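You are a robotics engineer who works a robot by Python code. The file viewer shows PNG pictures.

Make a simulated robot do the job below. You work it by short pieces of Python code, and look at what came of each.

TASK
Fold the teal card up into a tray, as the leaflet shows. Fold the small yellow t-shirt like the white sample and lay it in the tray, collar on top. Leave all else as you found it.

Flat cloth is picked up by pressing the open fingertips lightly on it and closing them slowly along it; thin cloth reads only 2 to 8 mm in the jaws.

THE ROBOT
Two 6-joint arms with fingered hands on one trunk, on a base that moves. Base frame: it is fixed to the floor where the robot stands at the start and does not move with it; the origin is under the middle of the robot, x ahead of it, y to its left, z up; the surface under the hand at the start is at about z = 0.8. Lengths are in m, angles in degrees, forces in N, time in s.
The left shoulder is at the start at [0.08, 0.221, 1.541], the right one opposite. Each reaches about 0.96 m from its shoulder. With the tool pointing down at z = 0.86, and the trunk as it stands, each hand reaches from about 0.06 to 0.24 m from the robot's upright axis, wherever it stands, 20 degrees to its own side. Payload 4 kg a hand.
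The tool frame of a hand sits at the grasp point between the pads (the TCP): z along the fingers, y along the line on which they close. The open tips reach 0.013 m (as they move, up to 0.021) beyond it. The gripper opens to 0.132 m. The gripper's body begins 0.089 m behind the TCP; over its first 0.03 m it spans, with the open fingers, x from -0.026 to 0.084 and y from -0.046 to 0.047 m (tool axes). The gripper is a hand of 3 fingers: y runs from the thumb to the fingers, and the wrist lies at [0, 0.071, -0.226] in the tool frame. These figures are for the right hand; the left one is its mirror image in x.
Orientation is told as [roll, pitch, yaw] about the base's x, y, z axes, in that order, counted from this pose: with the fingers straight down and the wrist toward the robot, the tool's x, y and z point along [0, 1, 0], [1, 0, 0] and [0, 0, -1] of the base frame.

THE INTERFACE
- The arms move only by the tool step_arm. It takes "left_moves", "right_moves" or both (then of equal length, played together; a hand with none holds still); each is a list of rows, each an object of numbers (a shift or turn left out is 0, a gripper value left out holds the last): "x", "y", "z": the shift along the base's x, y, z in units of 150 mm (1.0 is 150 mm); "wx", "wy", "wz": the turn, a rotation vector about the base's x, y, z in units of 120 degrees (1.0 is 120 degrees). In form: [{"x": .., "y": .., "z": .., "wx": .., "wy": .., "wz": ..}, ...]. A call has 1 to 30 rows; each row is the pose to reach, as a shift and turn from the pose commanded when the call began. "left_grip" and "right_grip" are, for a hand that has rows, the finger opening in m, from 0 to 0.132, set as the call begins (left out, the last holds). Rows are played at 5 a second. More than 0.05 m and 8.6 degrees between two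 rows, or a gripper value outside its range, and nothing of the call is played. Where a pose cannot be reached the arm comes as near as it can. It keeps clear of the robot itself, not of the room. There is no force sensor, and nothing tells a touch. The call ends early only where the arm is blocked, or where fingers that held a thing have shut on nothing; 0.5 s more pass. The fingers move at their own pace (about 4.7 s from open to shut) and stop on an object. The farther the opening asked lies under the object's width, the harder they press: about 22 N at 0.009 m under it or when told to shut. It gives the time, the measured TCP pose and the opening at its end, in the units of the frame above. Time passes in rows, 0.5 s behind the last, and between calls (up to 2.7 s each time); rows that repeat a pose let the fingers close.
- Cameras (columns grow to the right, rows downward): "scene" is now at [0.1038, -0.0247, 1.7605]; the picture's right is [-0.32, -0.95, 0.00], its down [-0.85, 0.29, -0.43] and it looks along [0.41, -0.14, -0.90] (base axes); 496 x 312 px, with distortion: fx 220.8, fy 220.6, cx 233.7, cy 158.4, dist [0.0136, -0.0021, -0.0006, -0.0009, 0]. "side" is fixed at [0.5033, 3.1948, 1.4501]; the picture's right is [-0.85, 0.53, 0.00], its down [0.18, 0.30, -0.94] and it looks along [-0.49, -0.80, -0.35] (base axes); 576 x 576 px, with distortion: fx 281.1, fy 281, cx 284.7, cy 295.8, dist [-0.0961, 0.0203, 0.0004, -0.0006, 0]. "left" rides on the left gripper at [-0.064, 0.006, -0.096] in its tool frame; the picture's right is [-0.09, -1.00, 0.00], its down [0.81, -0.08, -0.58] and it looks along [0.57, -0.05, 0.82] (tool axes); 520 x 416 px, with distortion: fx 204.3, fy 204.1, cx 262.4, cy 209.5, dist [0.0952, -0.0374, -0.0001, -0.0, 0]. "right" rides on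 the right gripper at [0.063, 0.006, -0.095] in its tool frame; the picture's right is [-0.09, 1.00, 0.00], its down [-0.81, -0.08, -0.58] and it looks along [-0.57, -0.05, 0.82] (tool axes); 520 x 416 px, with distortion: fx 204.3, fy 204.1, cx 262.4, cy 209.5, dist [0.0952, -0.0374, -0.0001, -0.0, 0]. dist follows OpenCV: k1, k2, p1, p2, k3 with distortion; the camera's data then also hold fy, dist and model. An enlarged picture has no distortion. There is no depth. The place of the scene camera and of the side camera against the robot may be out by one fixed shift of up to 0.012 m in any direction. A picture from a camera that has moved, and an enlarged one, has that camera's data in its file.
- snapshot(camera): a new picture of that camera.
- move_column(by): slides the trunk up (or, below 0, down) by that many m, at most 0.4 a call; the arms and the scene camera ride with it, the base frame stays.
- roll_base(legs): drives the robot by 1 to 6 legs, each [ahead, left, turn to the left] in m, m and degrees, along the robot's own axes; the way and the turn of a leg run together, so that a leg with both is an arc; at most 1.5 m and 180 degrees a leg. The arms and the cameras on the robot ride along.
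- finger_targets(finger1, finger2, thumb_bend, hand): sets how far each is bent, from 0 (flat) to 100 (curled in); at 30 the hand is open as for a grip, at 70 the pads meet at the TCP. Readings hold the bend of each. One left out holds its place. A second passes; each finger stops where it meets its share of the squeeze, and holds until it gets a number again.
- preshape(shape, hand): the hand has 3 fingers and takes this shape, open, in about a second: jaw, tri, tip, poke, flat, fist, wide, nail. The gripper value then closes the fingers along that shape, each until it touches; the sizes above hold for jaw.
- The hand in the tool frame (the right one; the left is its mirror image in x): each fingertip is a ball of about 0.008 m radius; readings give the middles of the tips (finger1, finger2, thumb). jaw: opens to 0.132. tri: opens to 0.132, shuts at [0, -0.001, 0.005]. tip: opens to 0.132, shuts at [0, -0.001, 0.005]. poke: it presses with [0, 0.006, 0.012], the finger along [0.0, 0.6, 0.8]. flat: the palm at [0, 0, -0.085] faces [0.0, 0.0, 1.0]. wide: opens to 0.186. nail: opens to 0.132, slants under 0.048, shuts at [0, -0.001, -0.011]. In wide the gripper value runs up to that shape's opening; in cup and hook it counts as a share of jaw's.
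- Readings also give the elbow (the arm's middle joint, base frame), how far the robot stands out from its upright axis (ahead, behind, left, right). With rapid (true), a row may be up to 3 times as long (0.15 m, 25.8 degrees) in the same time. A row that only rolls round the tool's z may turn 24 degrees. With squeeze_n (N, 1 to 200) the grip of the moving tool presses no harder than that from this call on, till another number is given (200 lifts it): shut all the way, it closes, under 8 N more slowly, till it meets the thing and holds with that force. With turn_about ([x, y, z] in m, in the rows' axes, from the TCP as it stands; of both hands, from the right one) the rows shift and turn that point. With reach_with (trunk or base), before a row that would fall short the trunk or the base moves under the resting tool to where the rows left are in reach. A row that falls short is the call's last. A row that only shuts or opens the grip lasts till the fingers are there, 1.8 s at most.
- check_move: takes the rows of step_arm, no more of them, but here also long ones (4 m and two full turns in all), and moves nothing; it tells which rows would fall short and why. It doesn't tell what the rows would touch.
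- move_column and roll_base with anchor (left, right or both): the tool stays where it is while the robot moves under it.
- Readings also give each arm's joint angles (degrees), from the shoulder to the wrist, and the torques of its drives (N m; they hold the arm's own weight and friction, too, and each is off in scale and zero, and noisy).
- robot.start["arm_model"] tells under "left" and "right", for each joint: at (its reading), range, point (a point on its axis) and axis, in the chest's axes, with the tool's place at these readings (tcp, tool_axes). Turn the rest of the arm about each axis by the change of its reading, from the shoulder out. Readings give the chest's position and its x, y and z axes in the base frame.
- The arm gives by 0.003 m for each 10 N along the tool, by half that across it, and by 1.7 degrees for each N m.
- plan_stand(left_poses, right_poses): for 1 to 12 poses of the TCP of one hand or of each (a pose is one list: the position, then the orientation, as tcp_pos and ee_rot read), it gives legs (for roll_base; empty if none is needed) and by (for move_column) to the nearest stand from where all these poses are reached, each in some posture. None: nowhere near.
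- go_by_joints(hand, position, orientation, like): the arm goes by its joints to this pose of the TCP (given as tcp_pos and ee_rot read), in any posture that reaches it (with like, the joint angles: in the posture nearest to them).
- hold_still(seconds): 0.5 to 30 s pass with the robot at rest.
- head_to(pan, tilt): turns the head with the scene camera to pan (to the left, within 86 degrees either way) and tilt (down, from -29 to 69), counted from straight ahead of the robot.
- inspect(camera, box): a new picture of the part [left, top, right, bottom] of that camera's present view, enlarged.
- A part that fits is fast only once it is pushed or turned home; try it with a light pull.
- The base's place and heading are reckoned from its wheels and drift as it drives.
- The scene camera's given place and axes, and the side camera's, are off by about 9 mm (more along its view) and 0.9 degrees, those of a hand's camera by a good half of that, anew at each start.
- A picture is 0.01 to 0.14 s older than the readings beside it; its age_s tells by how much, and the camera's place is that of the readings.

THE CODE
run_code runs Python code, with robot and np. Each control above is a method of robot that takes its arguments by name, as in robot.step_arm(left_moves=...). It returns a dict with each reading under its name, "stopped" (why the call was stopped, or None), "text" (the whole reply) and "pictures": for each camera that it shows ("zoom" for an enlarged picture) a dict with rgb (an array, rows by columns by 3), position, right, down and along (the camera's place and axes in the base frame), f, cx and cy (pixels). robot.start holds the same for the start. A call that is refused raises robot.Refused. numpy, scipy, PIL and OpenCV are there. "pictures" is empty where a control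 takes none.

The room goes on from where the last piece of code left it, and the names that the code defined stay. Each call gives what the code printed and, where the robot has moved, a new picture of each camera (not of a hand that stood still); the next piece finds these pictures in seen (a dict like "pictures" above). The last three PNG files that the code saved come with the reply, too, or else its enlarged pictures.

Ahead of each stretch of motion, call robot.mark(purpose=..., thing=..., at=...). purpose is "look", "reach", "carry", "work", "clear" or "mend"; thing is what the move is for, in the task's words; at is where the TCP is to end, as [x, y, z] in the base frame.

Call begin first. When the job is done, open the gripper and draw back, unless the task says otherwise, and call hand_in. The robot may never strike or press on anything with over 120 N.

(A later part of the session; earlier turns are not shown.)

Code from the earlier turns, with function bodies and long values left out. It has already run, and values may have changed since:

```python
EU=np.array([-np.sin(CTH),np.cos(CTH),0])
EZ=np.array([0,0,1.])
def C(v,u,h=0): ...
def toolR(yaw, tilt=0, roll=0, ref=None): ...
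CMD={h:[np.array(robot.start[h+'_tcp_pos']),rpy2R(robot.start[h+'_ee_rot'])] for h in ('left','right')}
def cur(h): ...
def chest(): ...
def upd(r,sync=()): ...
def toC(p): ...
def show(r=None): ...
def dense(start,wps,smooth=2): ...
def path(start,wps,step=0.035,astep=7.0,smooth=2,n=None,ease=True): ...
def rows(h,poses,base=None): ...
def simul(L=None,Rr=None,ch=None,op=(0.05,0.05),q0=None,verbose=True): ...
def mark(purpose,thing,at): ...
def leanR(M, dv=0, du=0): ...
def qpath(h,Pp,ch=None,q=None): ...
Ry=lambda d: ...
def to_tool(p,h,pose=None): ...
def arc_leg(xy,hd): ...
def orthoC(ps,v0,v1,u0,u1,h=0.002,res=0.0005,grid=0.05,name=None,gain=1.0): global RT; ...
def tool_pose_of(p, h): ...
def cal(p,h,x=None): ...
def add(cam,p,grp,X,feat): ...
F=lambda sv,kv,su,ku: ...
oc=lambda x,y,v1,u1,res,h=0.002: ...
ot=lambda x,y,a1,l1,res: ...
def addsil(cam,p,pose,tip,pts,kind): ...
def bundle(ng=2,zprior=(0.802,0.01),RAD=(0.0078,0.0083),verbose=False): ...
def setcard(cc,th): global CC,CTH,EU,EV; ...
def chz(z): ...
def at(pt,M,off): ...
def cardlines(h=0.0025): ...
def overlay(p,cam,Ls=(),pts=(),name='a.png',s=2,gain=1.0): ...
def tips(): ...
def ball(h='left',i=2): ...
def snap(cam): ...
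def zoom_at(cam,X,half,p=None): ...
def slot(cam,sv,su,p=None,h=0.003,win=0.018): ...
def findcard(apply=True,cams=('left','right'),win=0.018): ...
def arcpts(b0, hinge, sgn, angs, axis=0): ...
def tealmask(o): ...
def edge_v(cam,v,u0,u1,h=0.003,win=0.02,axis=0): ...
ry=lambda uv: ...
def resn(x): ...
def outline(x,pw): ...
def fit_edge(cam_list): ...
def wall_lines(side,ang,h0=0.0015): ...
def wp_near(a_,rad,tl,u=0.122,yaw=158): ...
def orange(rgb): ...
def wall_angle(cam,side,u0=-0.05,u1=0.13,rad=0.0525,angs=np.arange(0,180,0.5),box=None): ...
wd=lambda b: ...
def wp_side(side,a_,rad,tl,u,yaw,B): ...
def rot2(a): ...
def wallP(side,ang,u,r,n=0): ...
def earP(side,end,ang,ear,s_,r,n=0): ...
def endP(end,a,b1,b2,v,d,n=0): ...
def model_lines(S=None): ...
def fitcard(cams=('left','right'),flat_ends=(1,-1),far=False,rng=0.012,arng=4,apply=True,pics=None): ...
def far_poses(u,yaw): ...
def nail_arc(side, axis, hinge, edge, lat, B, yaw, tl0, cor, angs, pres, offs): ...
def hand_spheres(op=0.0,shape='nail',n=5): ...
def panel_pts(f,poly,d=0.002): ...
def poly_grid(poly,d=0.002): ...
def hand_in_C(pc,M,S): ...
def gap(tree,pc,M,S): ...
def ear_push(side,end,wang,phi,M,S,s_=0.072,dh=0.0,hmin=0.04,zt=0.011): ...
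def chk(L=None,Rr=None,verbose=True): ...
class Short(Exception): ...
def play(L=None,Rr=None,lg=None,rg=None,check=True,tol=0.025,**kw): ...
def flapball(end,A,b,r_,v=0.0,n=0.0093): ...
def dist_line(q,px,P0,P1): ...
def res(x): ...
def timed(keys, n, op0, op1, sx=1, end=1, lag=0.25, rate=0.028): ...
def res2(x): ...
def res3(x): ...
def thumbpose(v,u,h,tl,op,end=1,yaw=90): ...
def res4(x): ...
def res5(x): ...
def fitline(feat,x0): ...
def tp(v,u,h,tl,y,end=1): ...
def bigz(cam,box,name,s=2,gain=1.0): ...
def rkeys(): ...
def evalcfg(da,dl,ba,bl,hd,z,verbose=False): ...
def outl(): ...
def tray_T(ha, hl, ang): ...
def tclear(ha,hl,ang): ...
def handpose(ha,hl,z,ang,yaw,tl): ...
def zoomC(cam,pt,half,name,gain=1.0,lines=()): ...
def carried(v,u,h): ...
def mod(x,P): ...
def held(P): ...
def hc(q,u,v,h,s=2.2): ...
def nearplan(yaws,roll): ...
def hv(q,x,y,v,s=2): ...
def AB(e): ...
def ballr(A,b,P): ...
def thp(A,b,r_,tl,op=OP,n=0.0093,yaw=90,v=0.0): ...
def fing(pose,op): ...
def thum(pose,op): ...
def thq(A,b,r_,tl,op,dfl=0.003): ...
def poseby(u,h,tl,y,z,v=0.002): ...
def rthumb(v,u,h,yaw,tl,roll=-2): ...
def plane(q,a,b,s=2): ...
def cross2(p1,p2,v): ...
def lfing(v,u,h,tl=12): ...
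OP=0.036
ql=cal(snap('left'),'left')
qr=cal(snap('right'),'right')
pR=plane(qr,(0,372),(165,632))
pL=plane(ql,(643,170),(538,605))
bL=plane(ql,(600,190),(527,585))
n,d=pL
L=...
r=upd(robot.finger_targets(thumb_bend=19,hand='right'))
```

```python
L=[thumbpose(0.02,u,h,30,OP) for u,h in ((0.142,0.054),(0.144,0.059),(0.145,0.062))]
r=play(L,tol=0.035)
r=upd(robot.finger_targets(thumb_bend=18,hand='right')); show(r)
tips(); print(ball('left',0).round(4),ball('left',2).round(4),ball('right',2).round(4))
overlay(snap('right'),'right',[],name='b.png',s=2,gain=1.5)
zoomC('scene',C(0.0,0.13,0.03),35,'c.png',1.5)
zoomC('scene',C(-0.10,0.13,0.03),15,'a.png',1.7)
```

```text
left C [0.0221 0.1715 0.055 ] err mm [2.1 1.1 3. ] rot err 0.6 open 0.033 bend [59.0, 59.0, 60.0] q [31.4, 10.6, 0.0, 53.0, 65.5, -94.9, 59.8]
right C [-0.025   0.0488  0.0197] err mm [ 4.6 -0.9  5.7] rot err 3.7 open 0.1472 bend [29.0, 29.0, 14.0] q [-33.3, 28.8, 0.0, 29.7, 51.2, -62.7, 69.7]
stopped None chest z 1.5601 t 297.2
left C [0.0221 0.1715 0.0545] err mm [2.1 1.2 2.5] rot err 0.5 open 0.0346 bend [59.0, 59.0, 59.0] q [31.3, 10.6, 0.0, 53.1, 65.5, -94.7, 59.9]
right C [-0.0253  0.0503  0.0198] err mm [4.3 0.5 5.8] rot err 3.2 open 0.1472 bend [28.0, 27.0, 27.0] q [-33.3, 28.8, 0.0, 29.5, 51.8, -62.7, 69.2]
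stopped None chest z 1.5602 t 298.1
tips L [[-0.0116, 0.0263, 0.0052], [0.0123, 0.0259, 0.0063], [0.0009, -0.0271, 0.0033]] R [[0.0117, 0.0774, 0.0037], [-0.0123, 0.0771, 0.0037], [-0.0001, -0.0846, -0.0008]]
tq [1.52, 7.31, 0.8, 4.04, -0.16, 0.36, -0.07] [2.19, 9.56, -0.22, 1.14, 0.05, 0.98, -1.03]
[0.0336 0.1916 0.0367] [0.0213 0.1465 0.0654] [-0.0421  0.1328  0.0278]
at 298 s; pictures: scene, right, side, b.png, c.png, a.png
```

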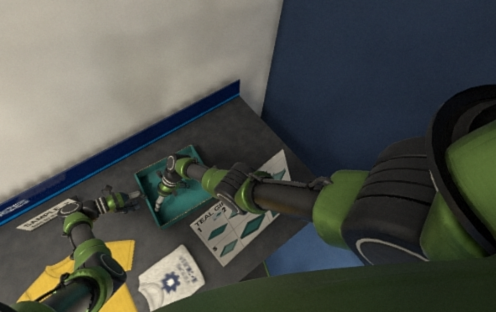

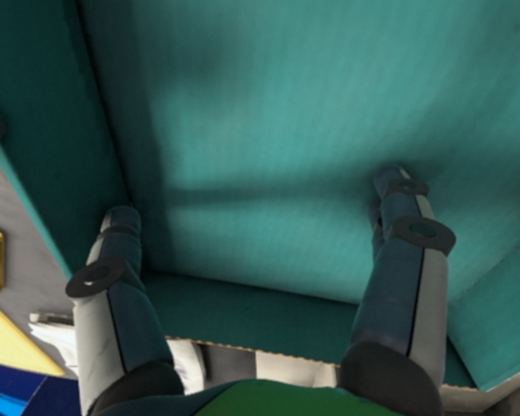

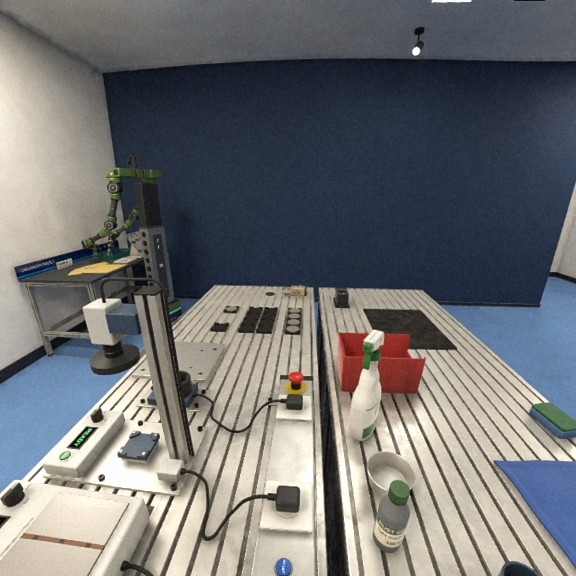

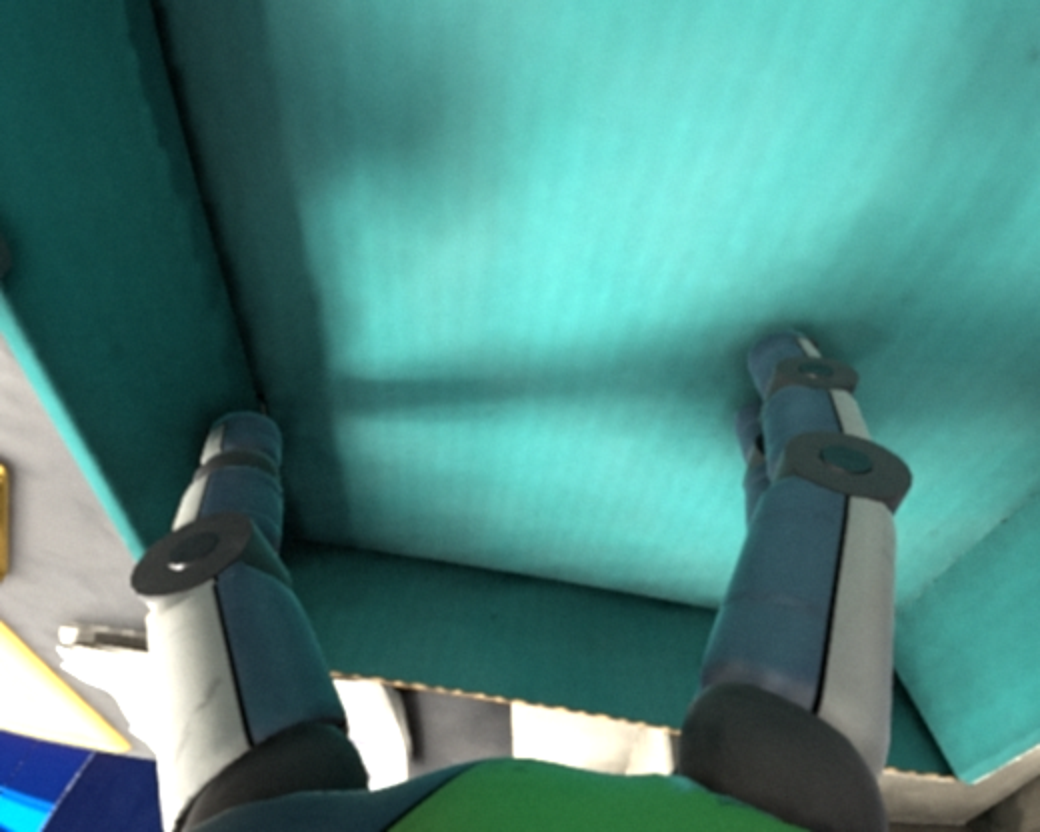

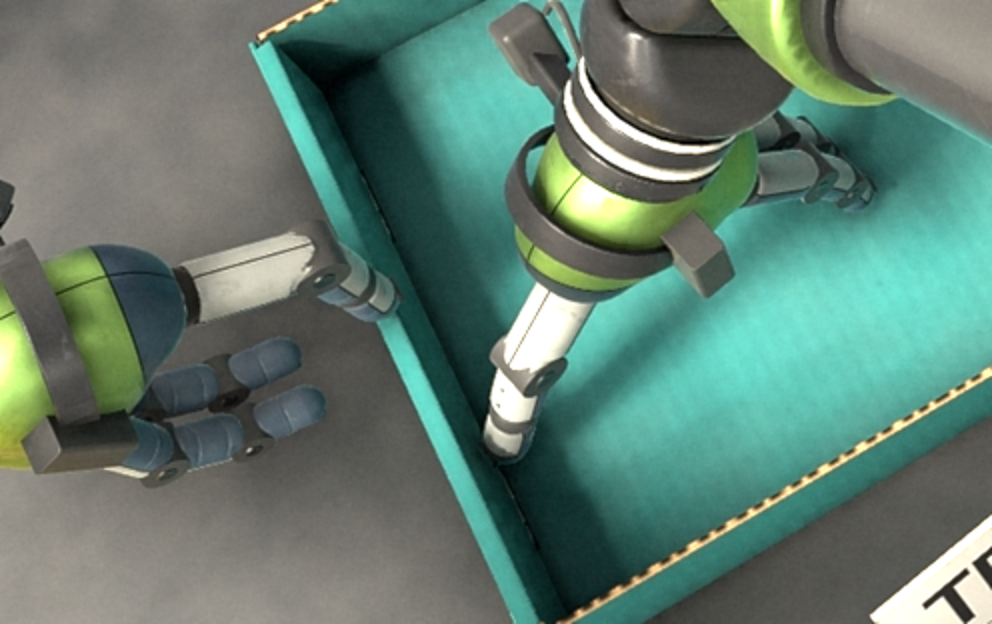

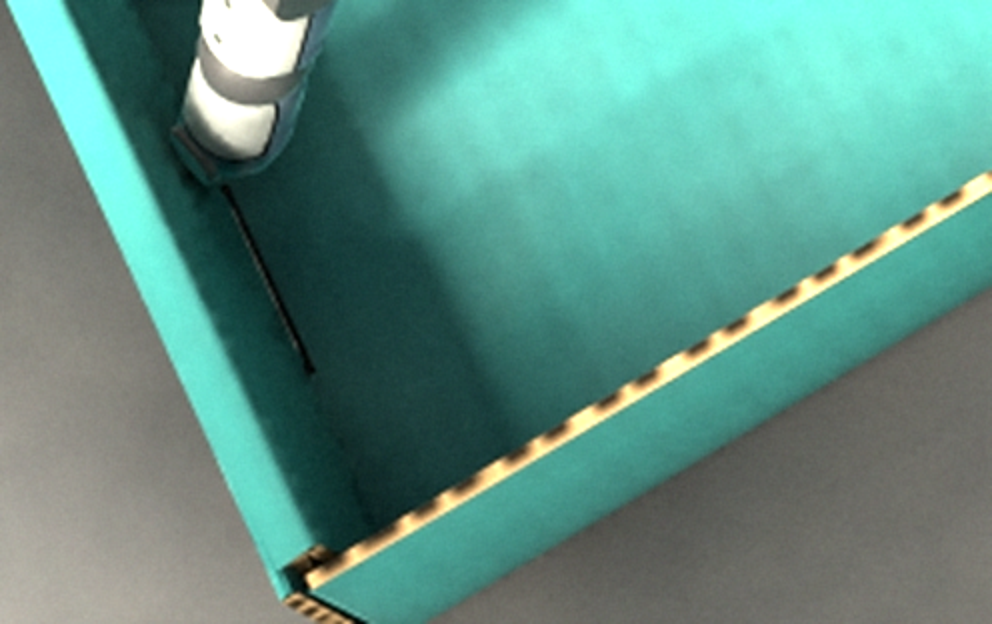

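```python
L=[thumbpose(0.02,u,h,30,OP) for u,h in ((0.144,0.057),(0.143,0.051),(0.142,0.046),(0.141,0.042))]
mark('work','teal card: top of the left end wall',L[-1][0])
r=play(L,tol=0.035)
tips(); print(ball('left',0).round(4),ball('left',2).round(4),ball('right',2).round(4))
bigz('right',[40,0,200,260],'b.png',2,2.0)
zoomC('scene',C(0.08,0.14,0.02),15,'c.png',2.0)
zoomC('scene',C(-0.08,0.14,0.02),15,'a.png',2.0)
```

```text
left C [0.0232 0.1724 0.0485] err mm [ 3.2  6.  16.5] rot err 2.8 open 0.04 bend [59.0, 59.0, 56.0] q [32.0, 13.5, 0.0, 46.2, 66.5, -95.0, 55.4]
right C [-0.026   0.0506  0.0201] err mm [3.5 0.8 6.1] rot err 2.9 open 0.1466 bend [27.0, 27.0, 27.0] q [-33.0, 29.3, 0.0, 28.4, 52.4, -62.5, 67.9]
stopped None chest z 1.5604 t 299.6
tips L [[-0.0116, 0.0263, 0.0052], [0.0123, 0.0259, 0.0063], [0.0003, -0.0309, 0.0047]] R [[0.0117, 0.0774, 0.0037], [-0.0123, 0.0771, 0.0037], [-0.0001, -0.0845, -0.0015]]
tq [-2.51, -2.36, 0.55, -3.51, -5.05, 4.96, -0.56] [0.59, 8.19, -0.22, 0.2, 0.62, -0.53, -0.28]
[0.035  0.1917 0.0301] [0.0227 0.1439 0.0612] [-0.0433  0.1328  0.0291]
at 300 s; pictures: scene, left, side, b.png, c.png, a.png
```

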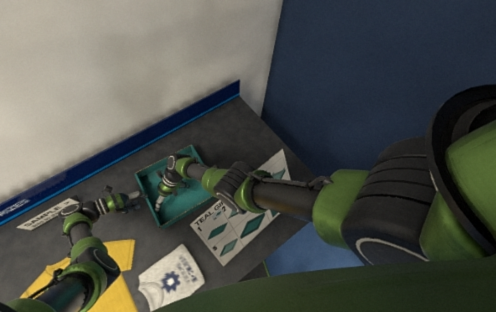

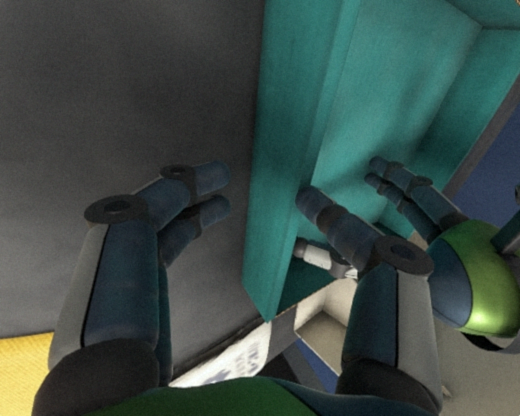

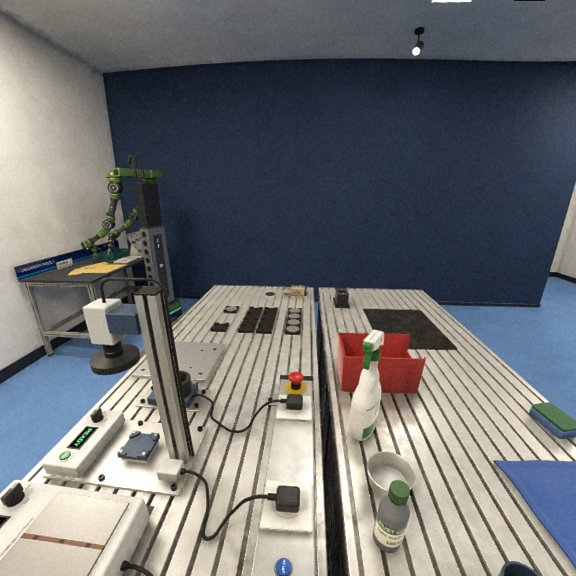

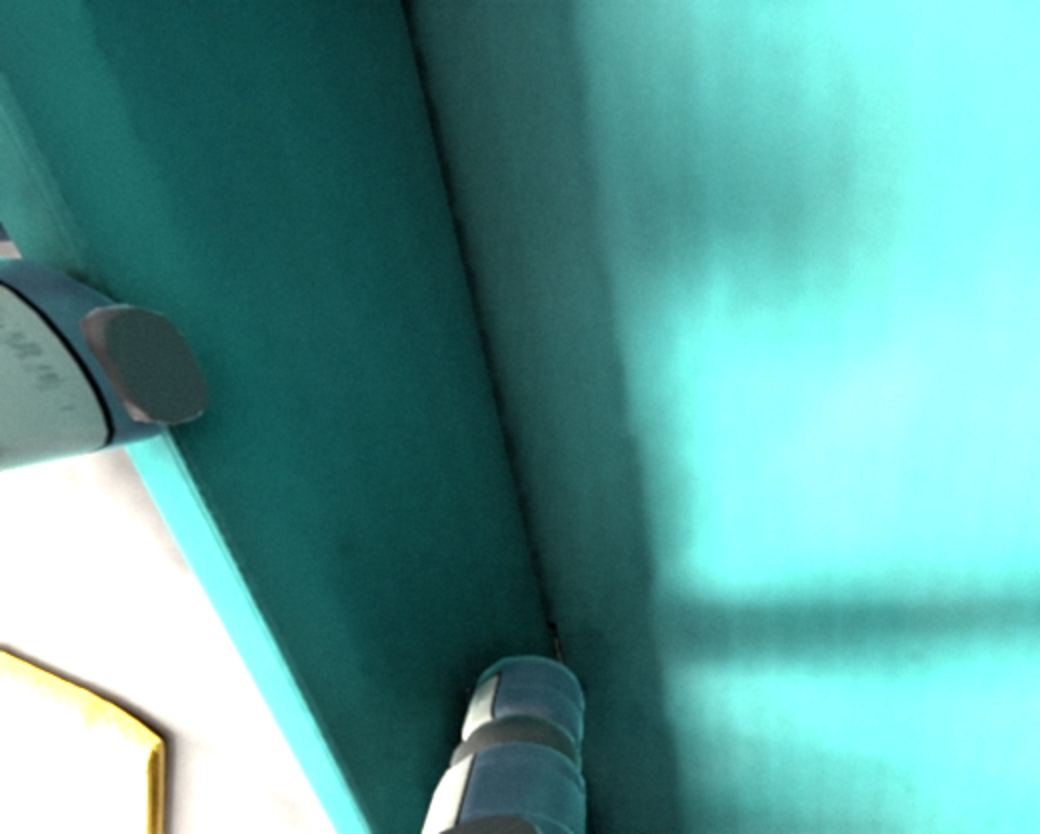

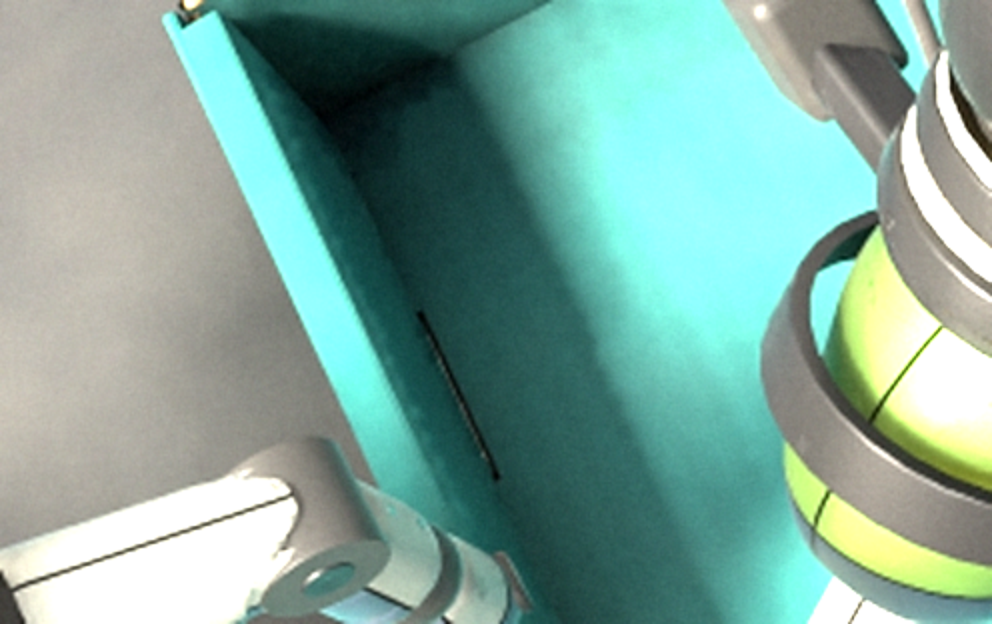

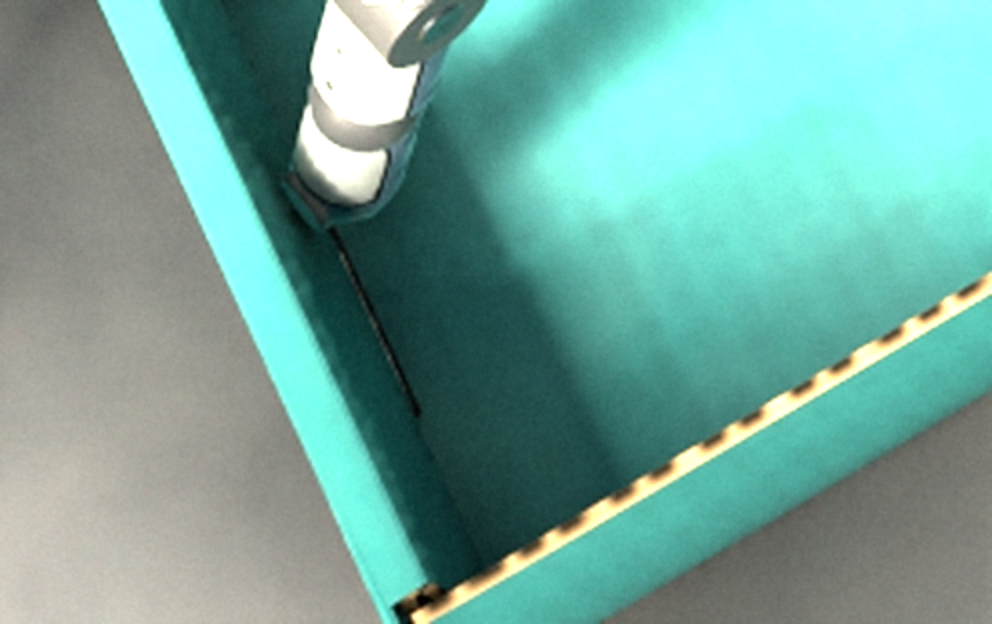

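```python
L=path(CMD['left'],[thumbpose(0.02,0.147,0.07,30,OP),thumbpose(0.02,0.175,0.105,24,OP)],step=0.02,smooth=1)
pr=CMD['right']
Rr=path(pr,[(pr[0]-0.012*EU+0.012*EZ,pr[1]),(C(-0.01,0.02,0.06),toolR(-76,2,-2))],n=len(L)+1,smooth=1)
Rr=[pr]*2+Rr
simul(L,Rr,op=(0.036,0.132))
mark('clear','teal card tray',Rr[-1][0])
r=play(L,Rr,rg=0.12,tol=0.035)
overlay(snap('right'),'right',[],name='b.png',s=2,gain=1.6)
zoomC('scene',C(0.08,0.14,0.02),15,'c.png',2.0)
zoomC('scene',C(-0.08,0.14,0.02),15,'a.png',2.0)
```

```text
n 8 bad [('r', 0), ('r', 1), ('r', 2), ('r', 3), ('r', 4), ('r', 5), ('r', 6), ('r', 7)] {'l-leaf': (0.209, 'elb', 2), 'l-board': (0.172, 'cam', 0), 'r-leaf': (0.064, 'fore', 0), 'r-board': (0.206, 'cam', 2), 'arms': (0.034, 't2/t2', 2)} maxjump {'left': 6, 'right': 221} end q {'left': array([ 32.,   6.,  70.,  60., -99.,  70.]), 'right': array([ -22.,  124.,    2.,   70., -112., -172.])}
left C [0.0207 0.2011 0.0975] err mm [ 0.7 -0.2 -0.2] rot err 0.1 open 0.0349 bend [59.0, 59.0, 59.0] q [32.9, 5.1, 0.0, 72.0, 60.2, -99.6, 70.3]
right C [-0.0098  0.0187  0.0596] err mm [ 0.2 -1.3 -0.4] rot err 0.2 open 0.119 bend [34.0, 34.0, 34.0] q [-30.5, 22.5, 0.0, 48.9, 44.2, -73.8, 76.8]
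stopped None chest z 1.5601 t 302.5
at 303 s; pictures: scene, right, left, side, b.png, c.png, a.png
```

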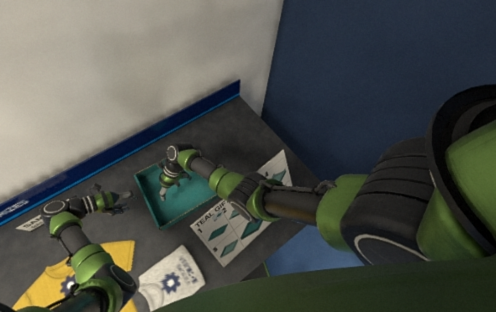

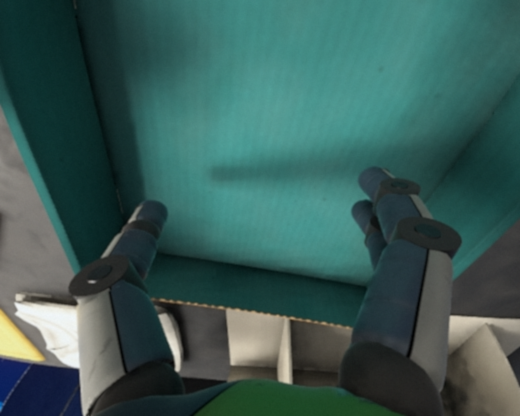

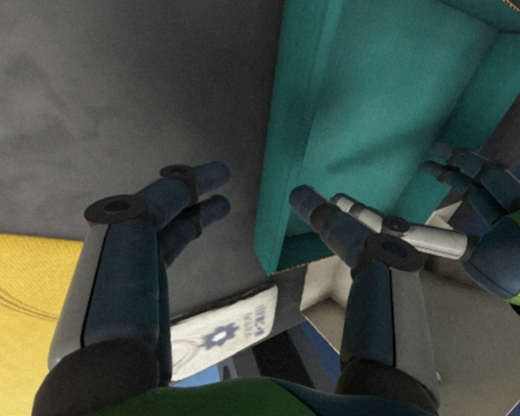

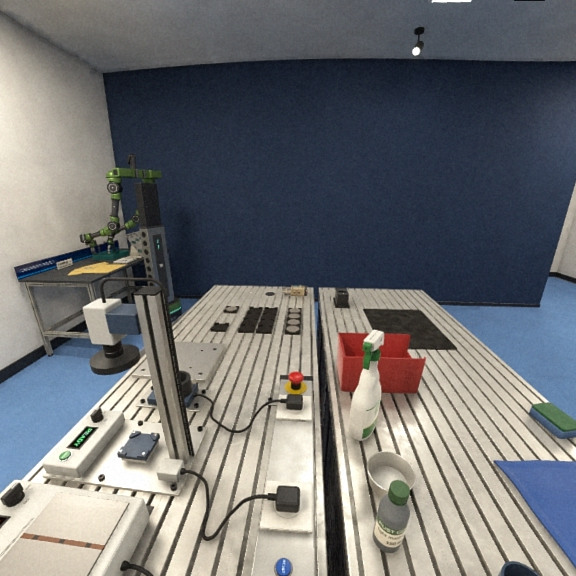

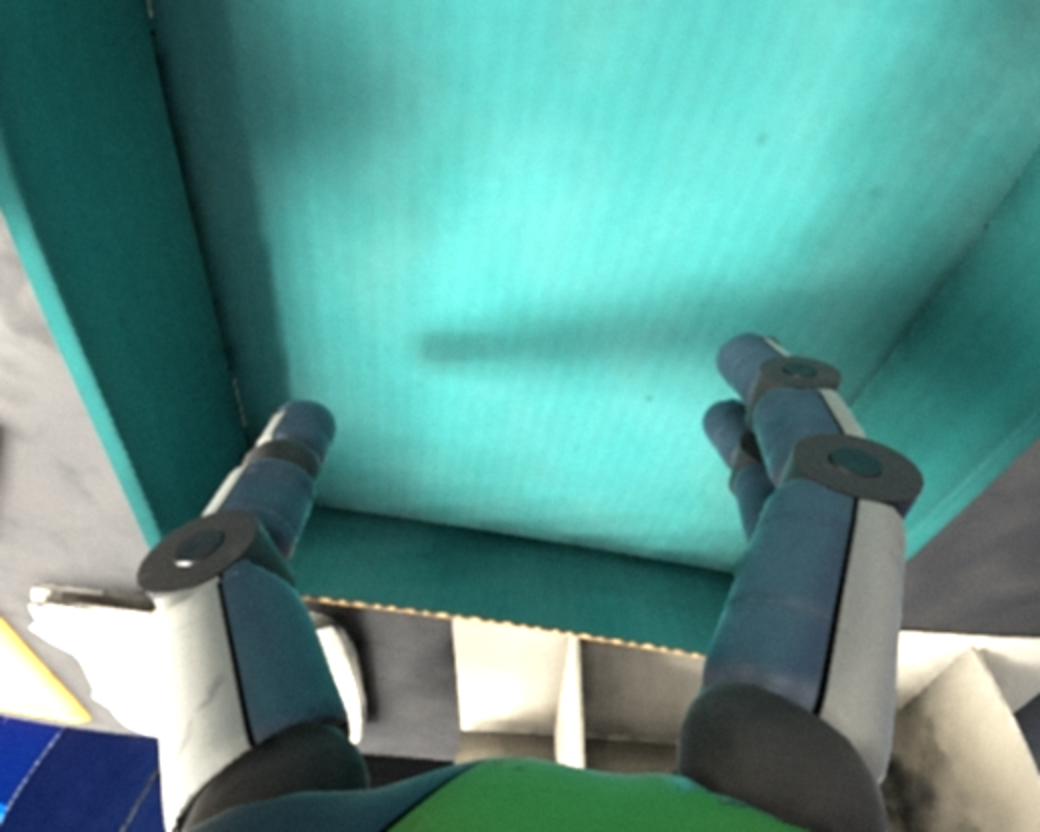

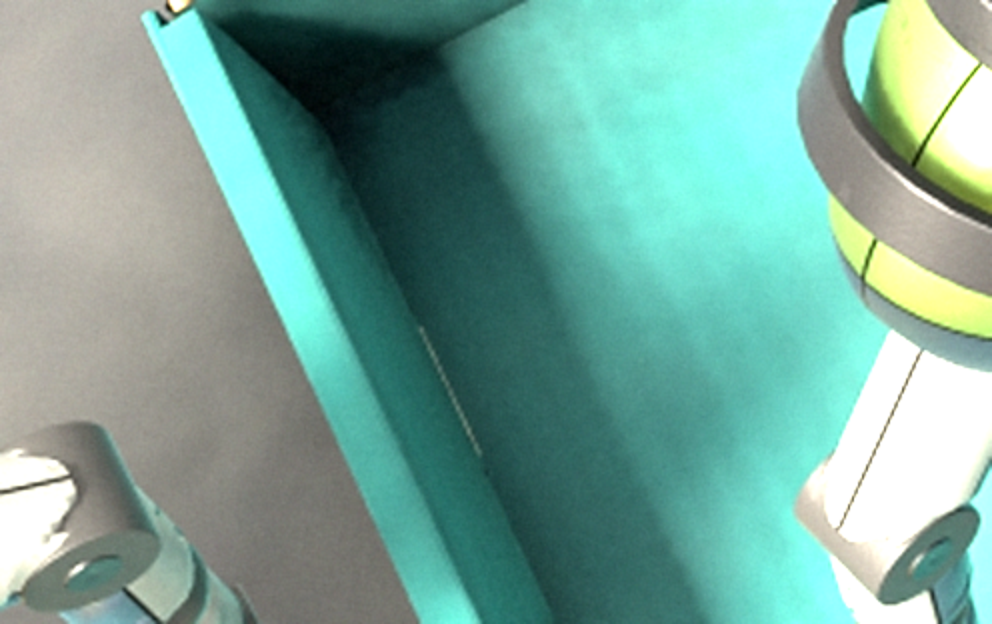

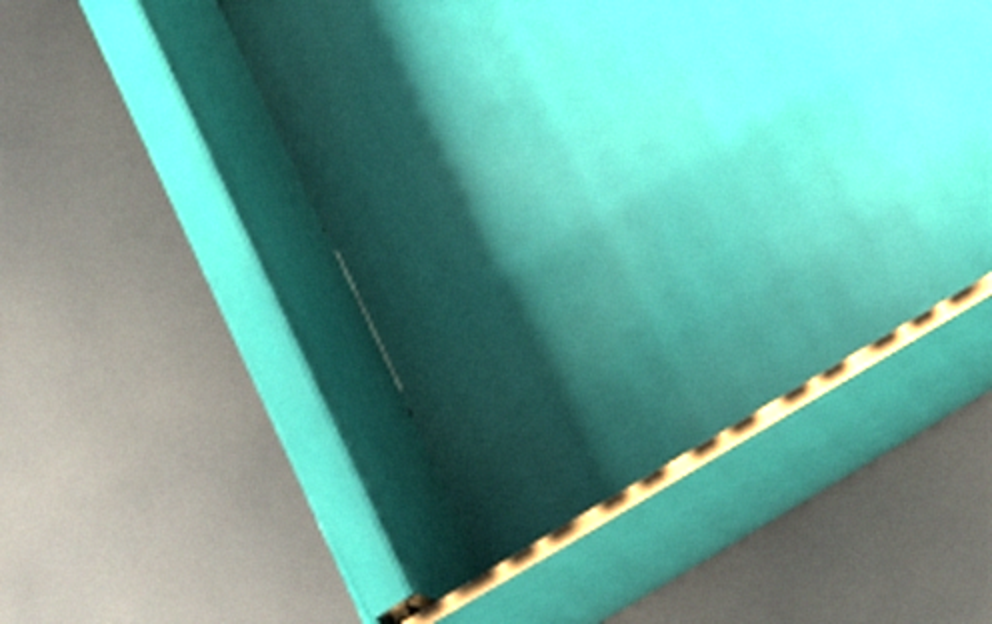

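```python
bigz('right',[95,175,145,225],'a.png',2,2.5)
bigz('right',[470,50,520,130],'b.png',2,2.0)
bigz('right',[55,0,105,40],'c.png',2,2.5)
```

```text
at 303 s; pictures: a.png, b.png, c.png
```

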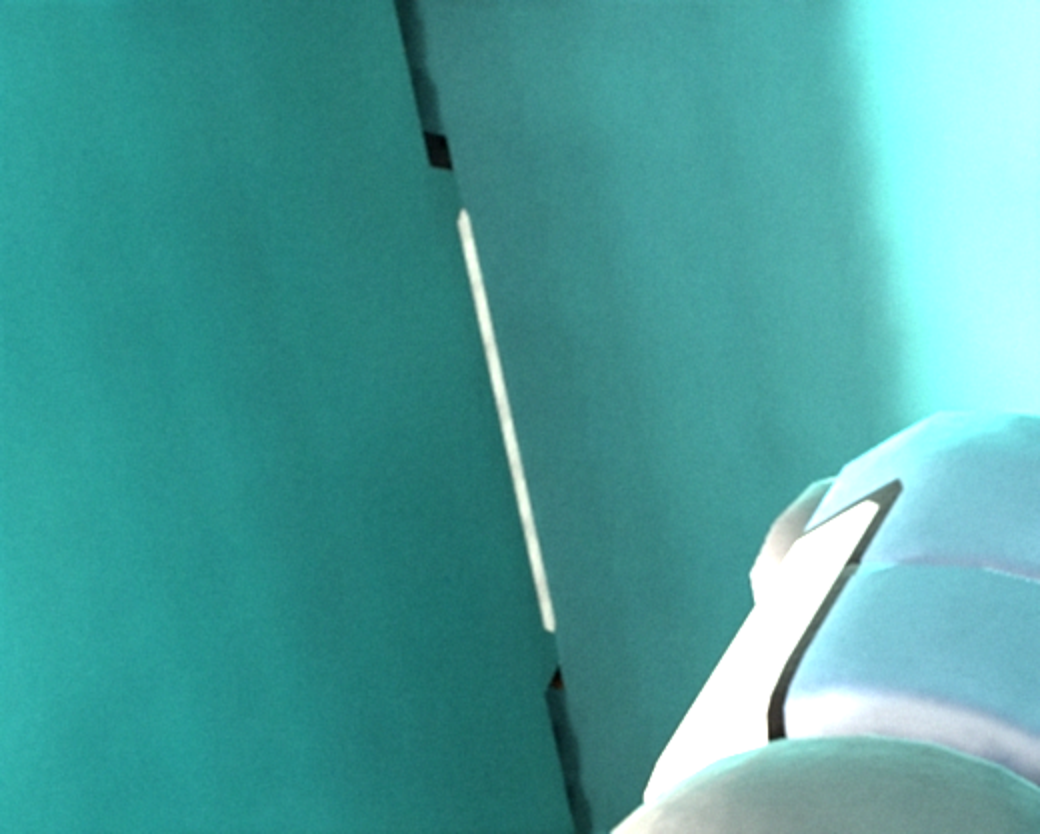

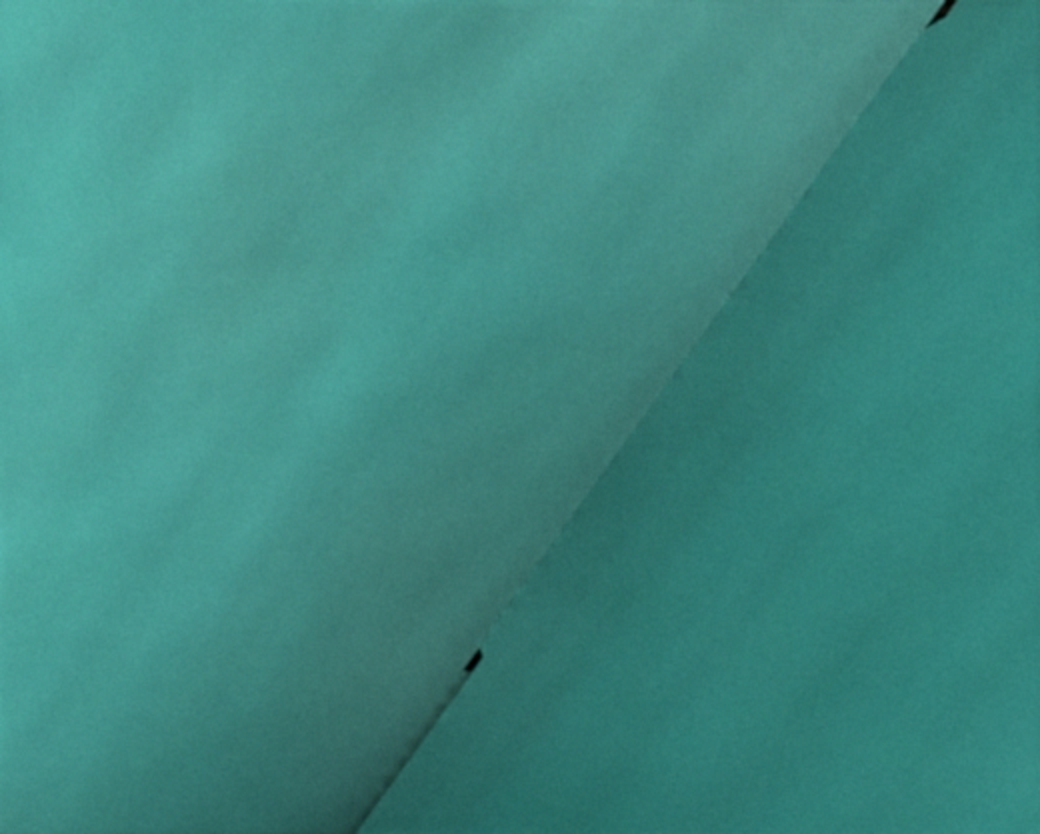

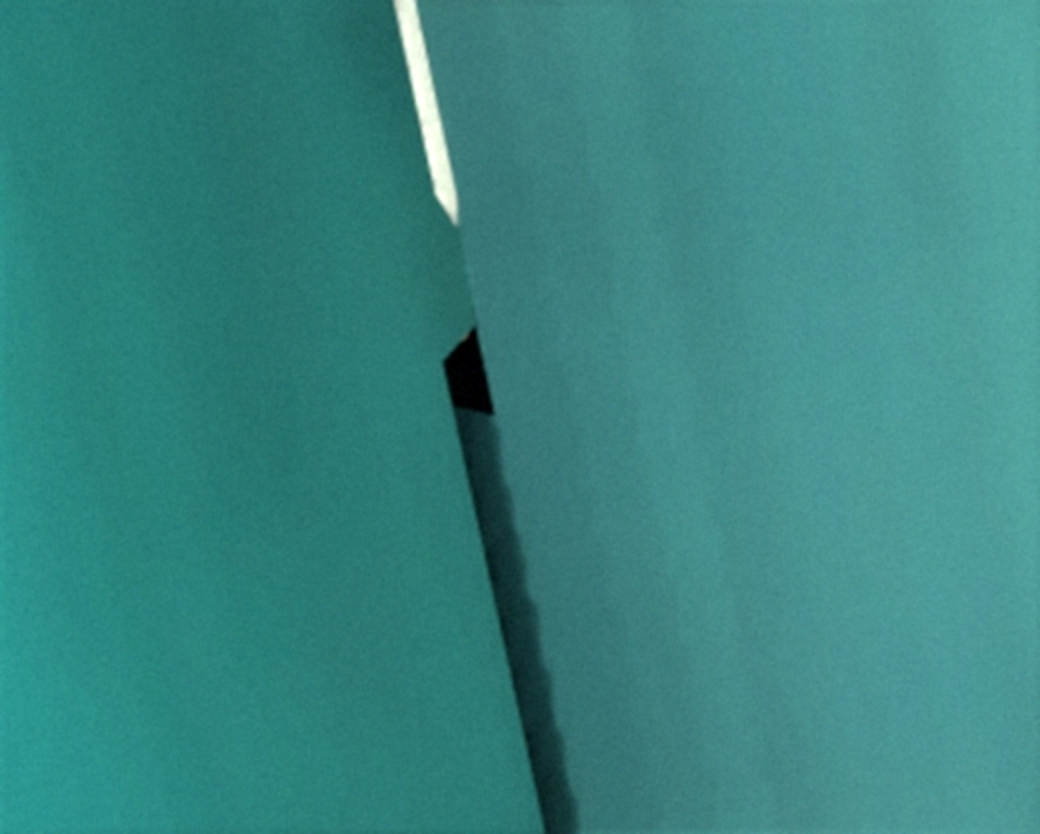

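```python
ql=cal(snap('left'),'left'); qr=cal(snap('right'),'right')
overlay(snap('left'),'left',[],name='a.png',s=2,gain=1.5)
bigz('left',[270,60,350,124],'b.png',2,1.8)
print('lower edge R',hc(qr,157,60,0.004,2),hc(qr,228,365,0.004,2))
print('top inner R',hc(qr,0,140,0.055,2),hc(qr,160,530,0.055,2),'top outer',hc(qr,0,210,0.056,2),hc(qr,147,545,0.056,2))
```

```text
lower edge R [0.0623 0.1418 0.004 ] [-0.0403  0.146   0.004 ]
top inner R [0.0421 0.147  0.055 ] [-0.0892  0.1505  0.055 ] top outer [0.0262 0.1528 0.056 ] [-0.0981  0.1572  0.056 ]
at 303 s; pictures: a.png, b.png
```

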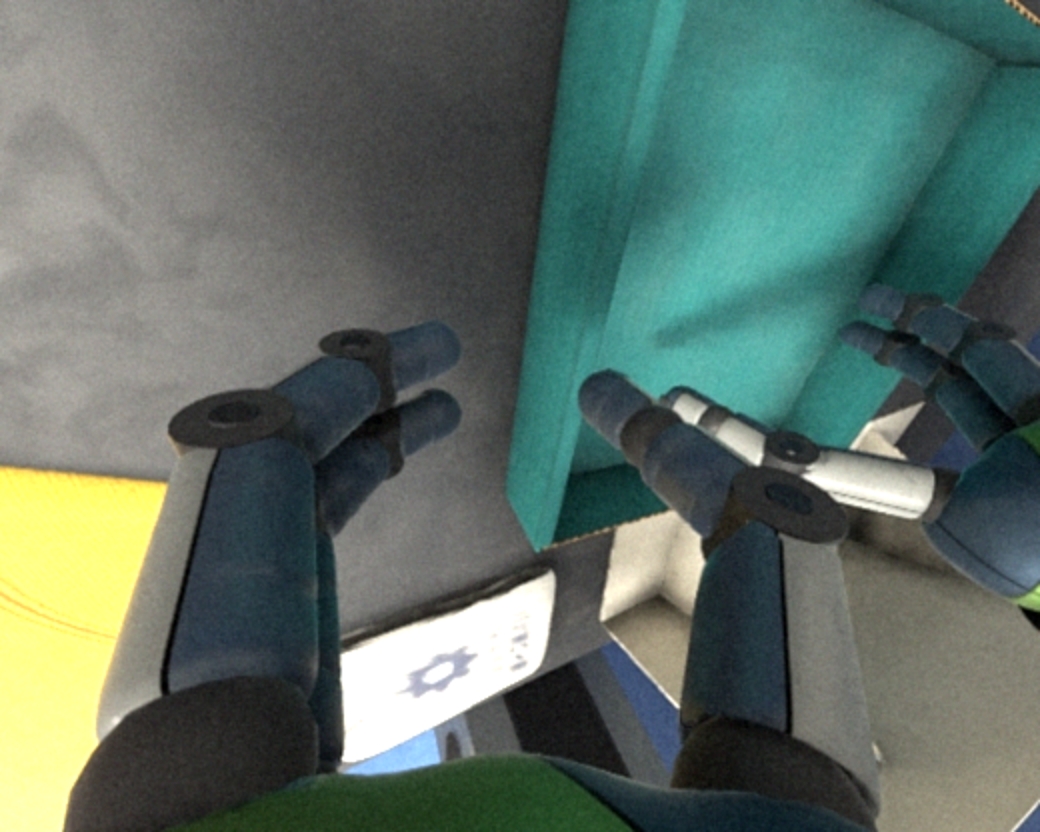

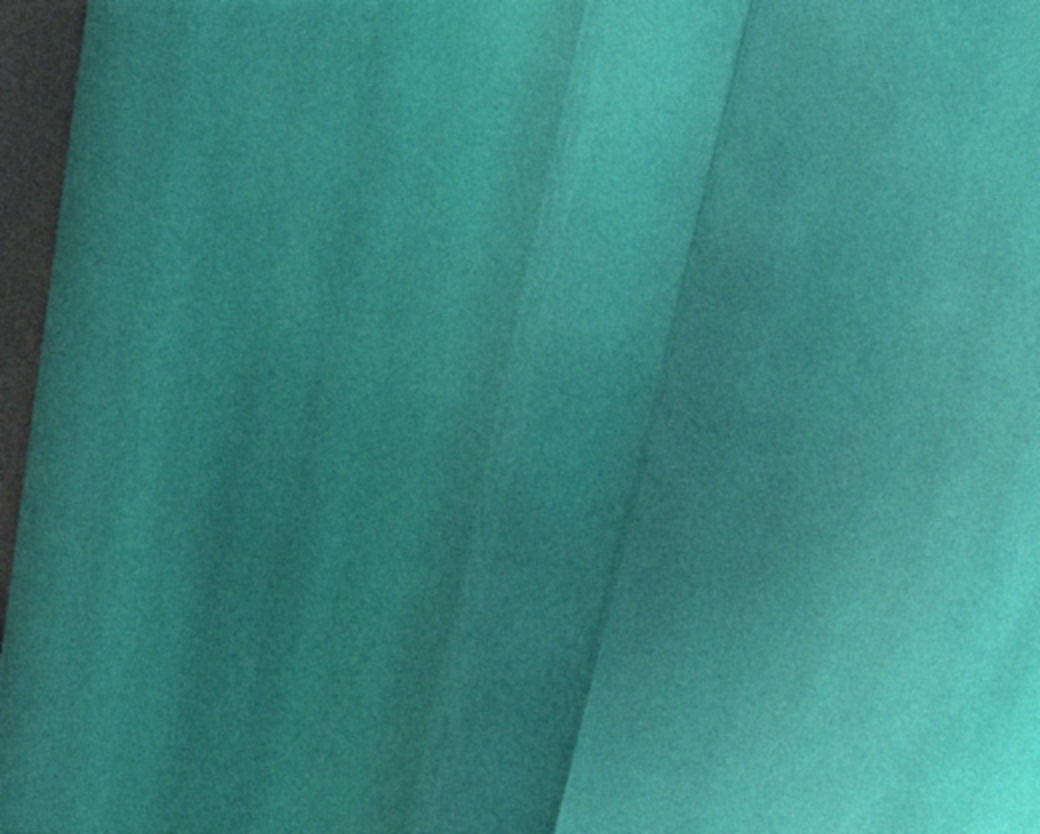

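```python
L=path(CMD['left'],[thumbpose(0.012,0.150,0.082,22,OP),thumbpose(0.012,0.1475,0.068,22,OP)],step=0.02,smooth=1)
L+=[thumbpose(0.012,u,h,22,OP) for u,h in ((0.1465,0.061),(0.1455,0.054),(0.1445,0.047),(0.1435,0.041))]
simul(L,[CMD['right']],op=(0.036,0.12))
mark('work','teal card: top of the left end wall',L[-1][0])
r=play(L,tol=0.035)
tips(); print(ball('left',2).round(4))
bigz('right',[95,175,145,225],'a.png',2,2.5)
bigz('right',[55,0,105,40],'c.png',2,2.5)
bigz('right',[0,0,130,200],'b.png',2,2.0)
```

```text
n 7 bad [] {'l-leaf': (0.193, 'elb', 2), 'l-board': (0.18, 'cam', 6), 'r-leaf': (0.045, 'elb', 0), 'r-board': (0.217, 'cam', 0), 'arms': (0.043, 't/t2', 6)} maxjump {'left': 3, 'right': 1} end q {'left': array([ 28.,   7.,  59.,  59., -89.,  63.]), 'right': array([-30.,  23.,  47.,  44., -74.,  76.])}
left C [0.0134 0.1694 0.0343] err mm [ 1.4 -0.6 -0.3] rot err 0.2 open 0.0336 bend [59.0, 59.0, 60.0] q [27.8, 7.0, 0.0, 58.9, 59.5, -89.1, 63.0]
right C [-0.0103  0.0187  0.0595] err mm [-0.3 -1.3 -0.5] rot err 0.1 open 0.119 bend [34.0, 34.0, 34.0] q [-30.5, 22.5, 0.0, 48.9, 44.2, -73.7, 76.8]
stopped None chest z 1.5601 t 305.5
tips L [[-0.0116, 0.0263, 0.0052], [0.0123, 0.0259, 0.0063], [-0.0005, -0.0268, 0.0048]] R [[0.0125, 0.0675, 0.0056], [-0.0118, 0.0681, 0.0053], [0.0001, -0.0696, 0.0046]]
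tq [1.15, 10.26, 0.75, 6.54, 0.98, -0.21, -0.14] [0.74, 16.66, -0.28, 6.17, 0.56, -0.02, -0.17]
[0.0139 0.1428 0.0399]
at 305 s; pictures: scene, left, side, a.png, c.png, b.png
```

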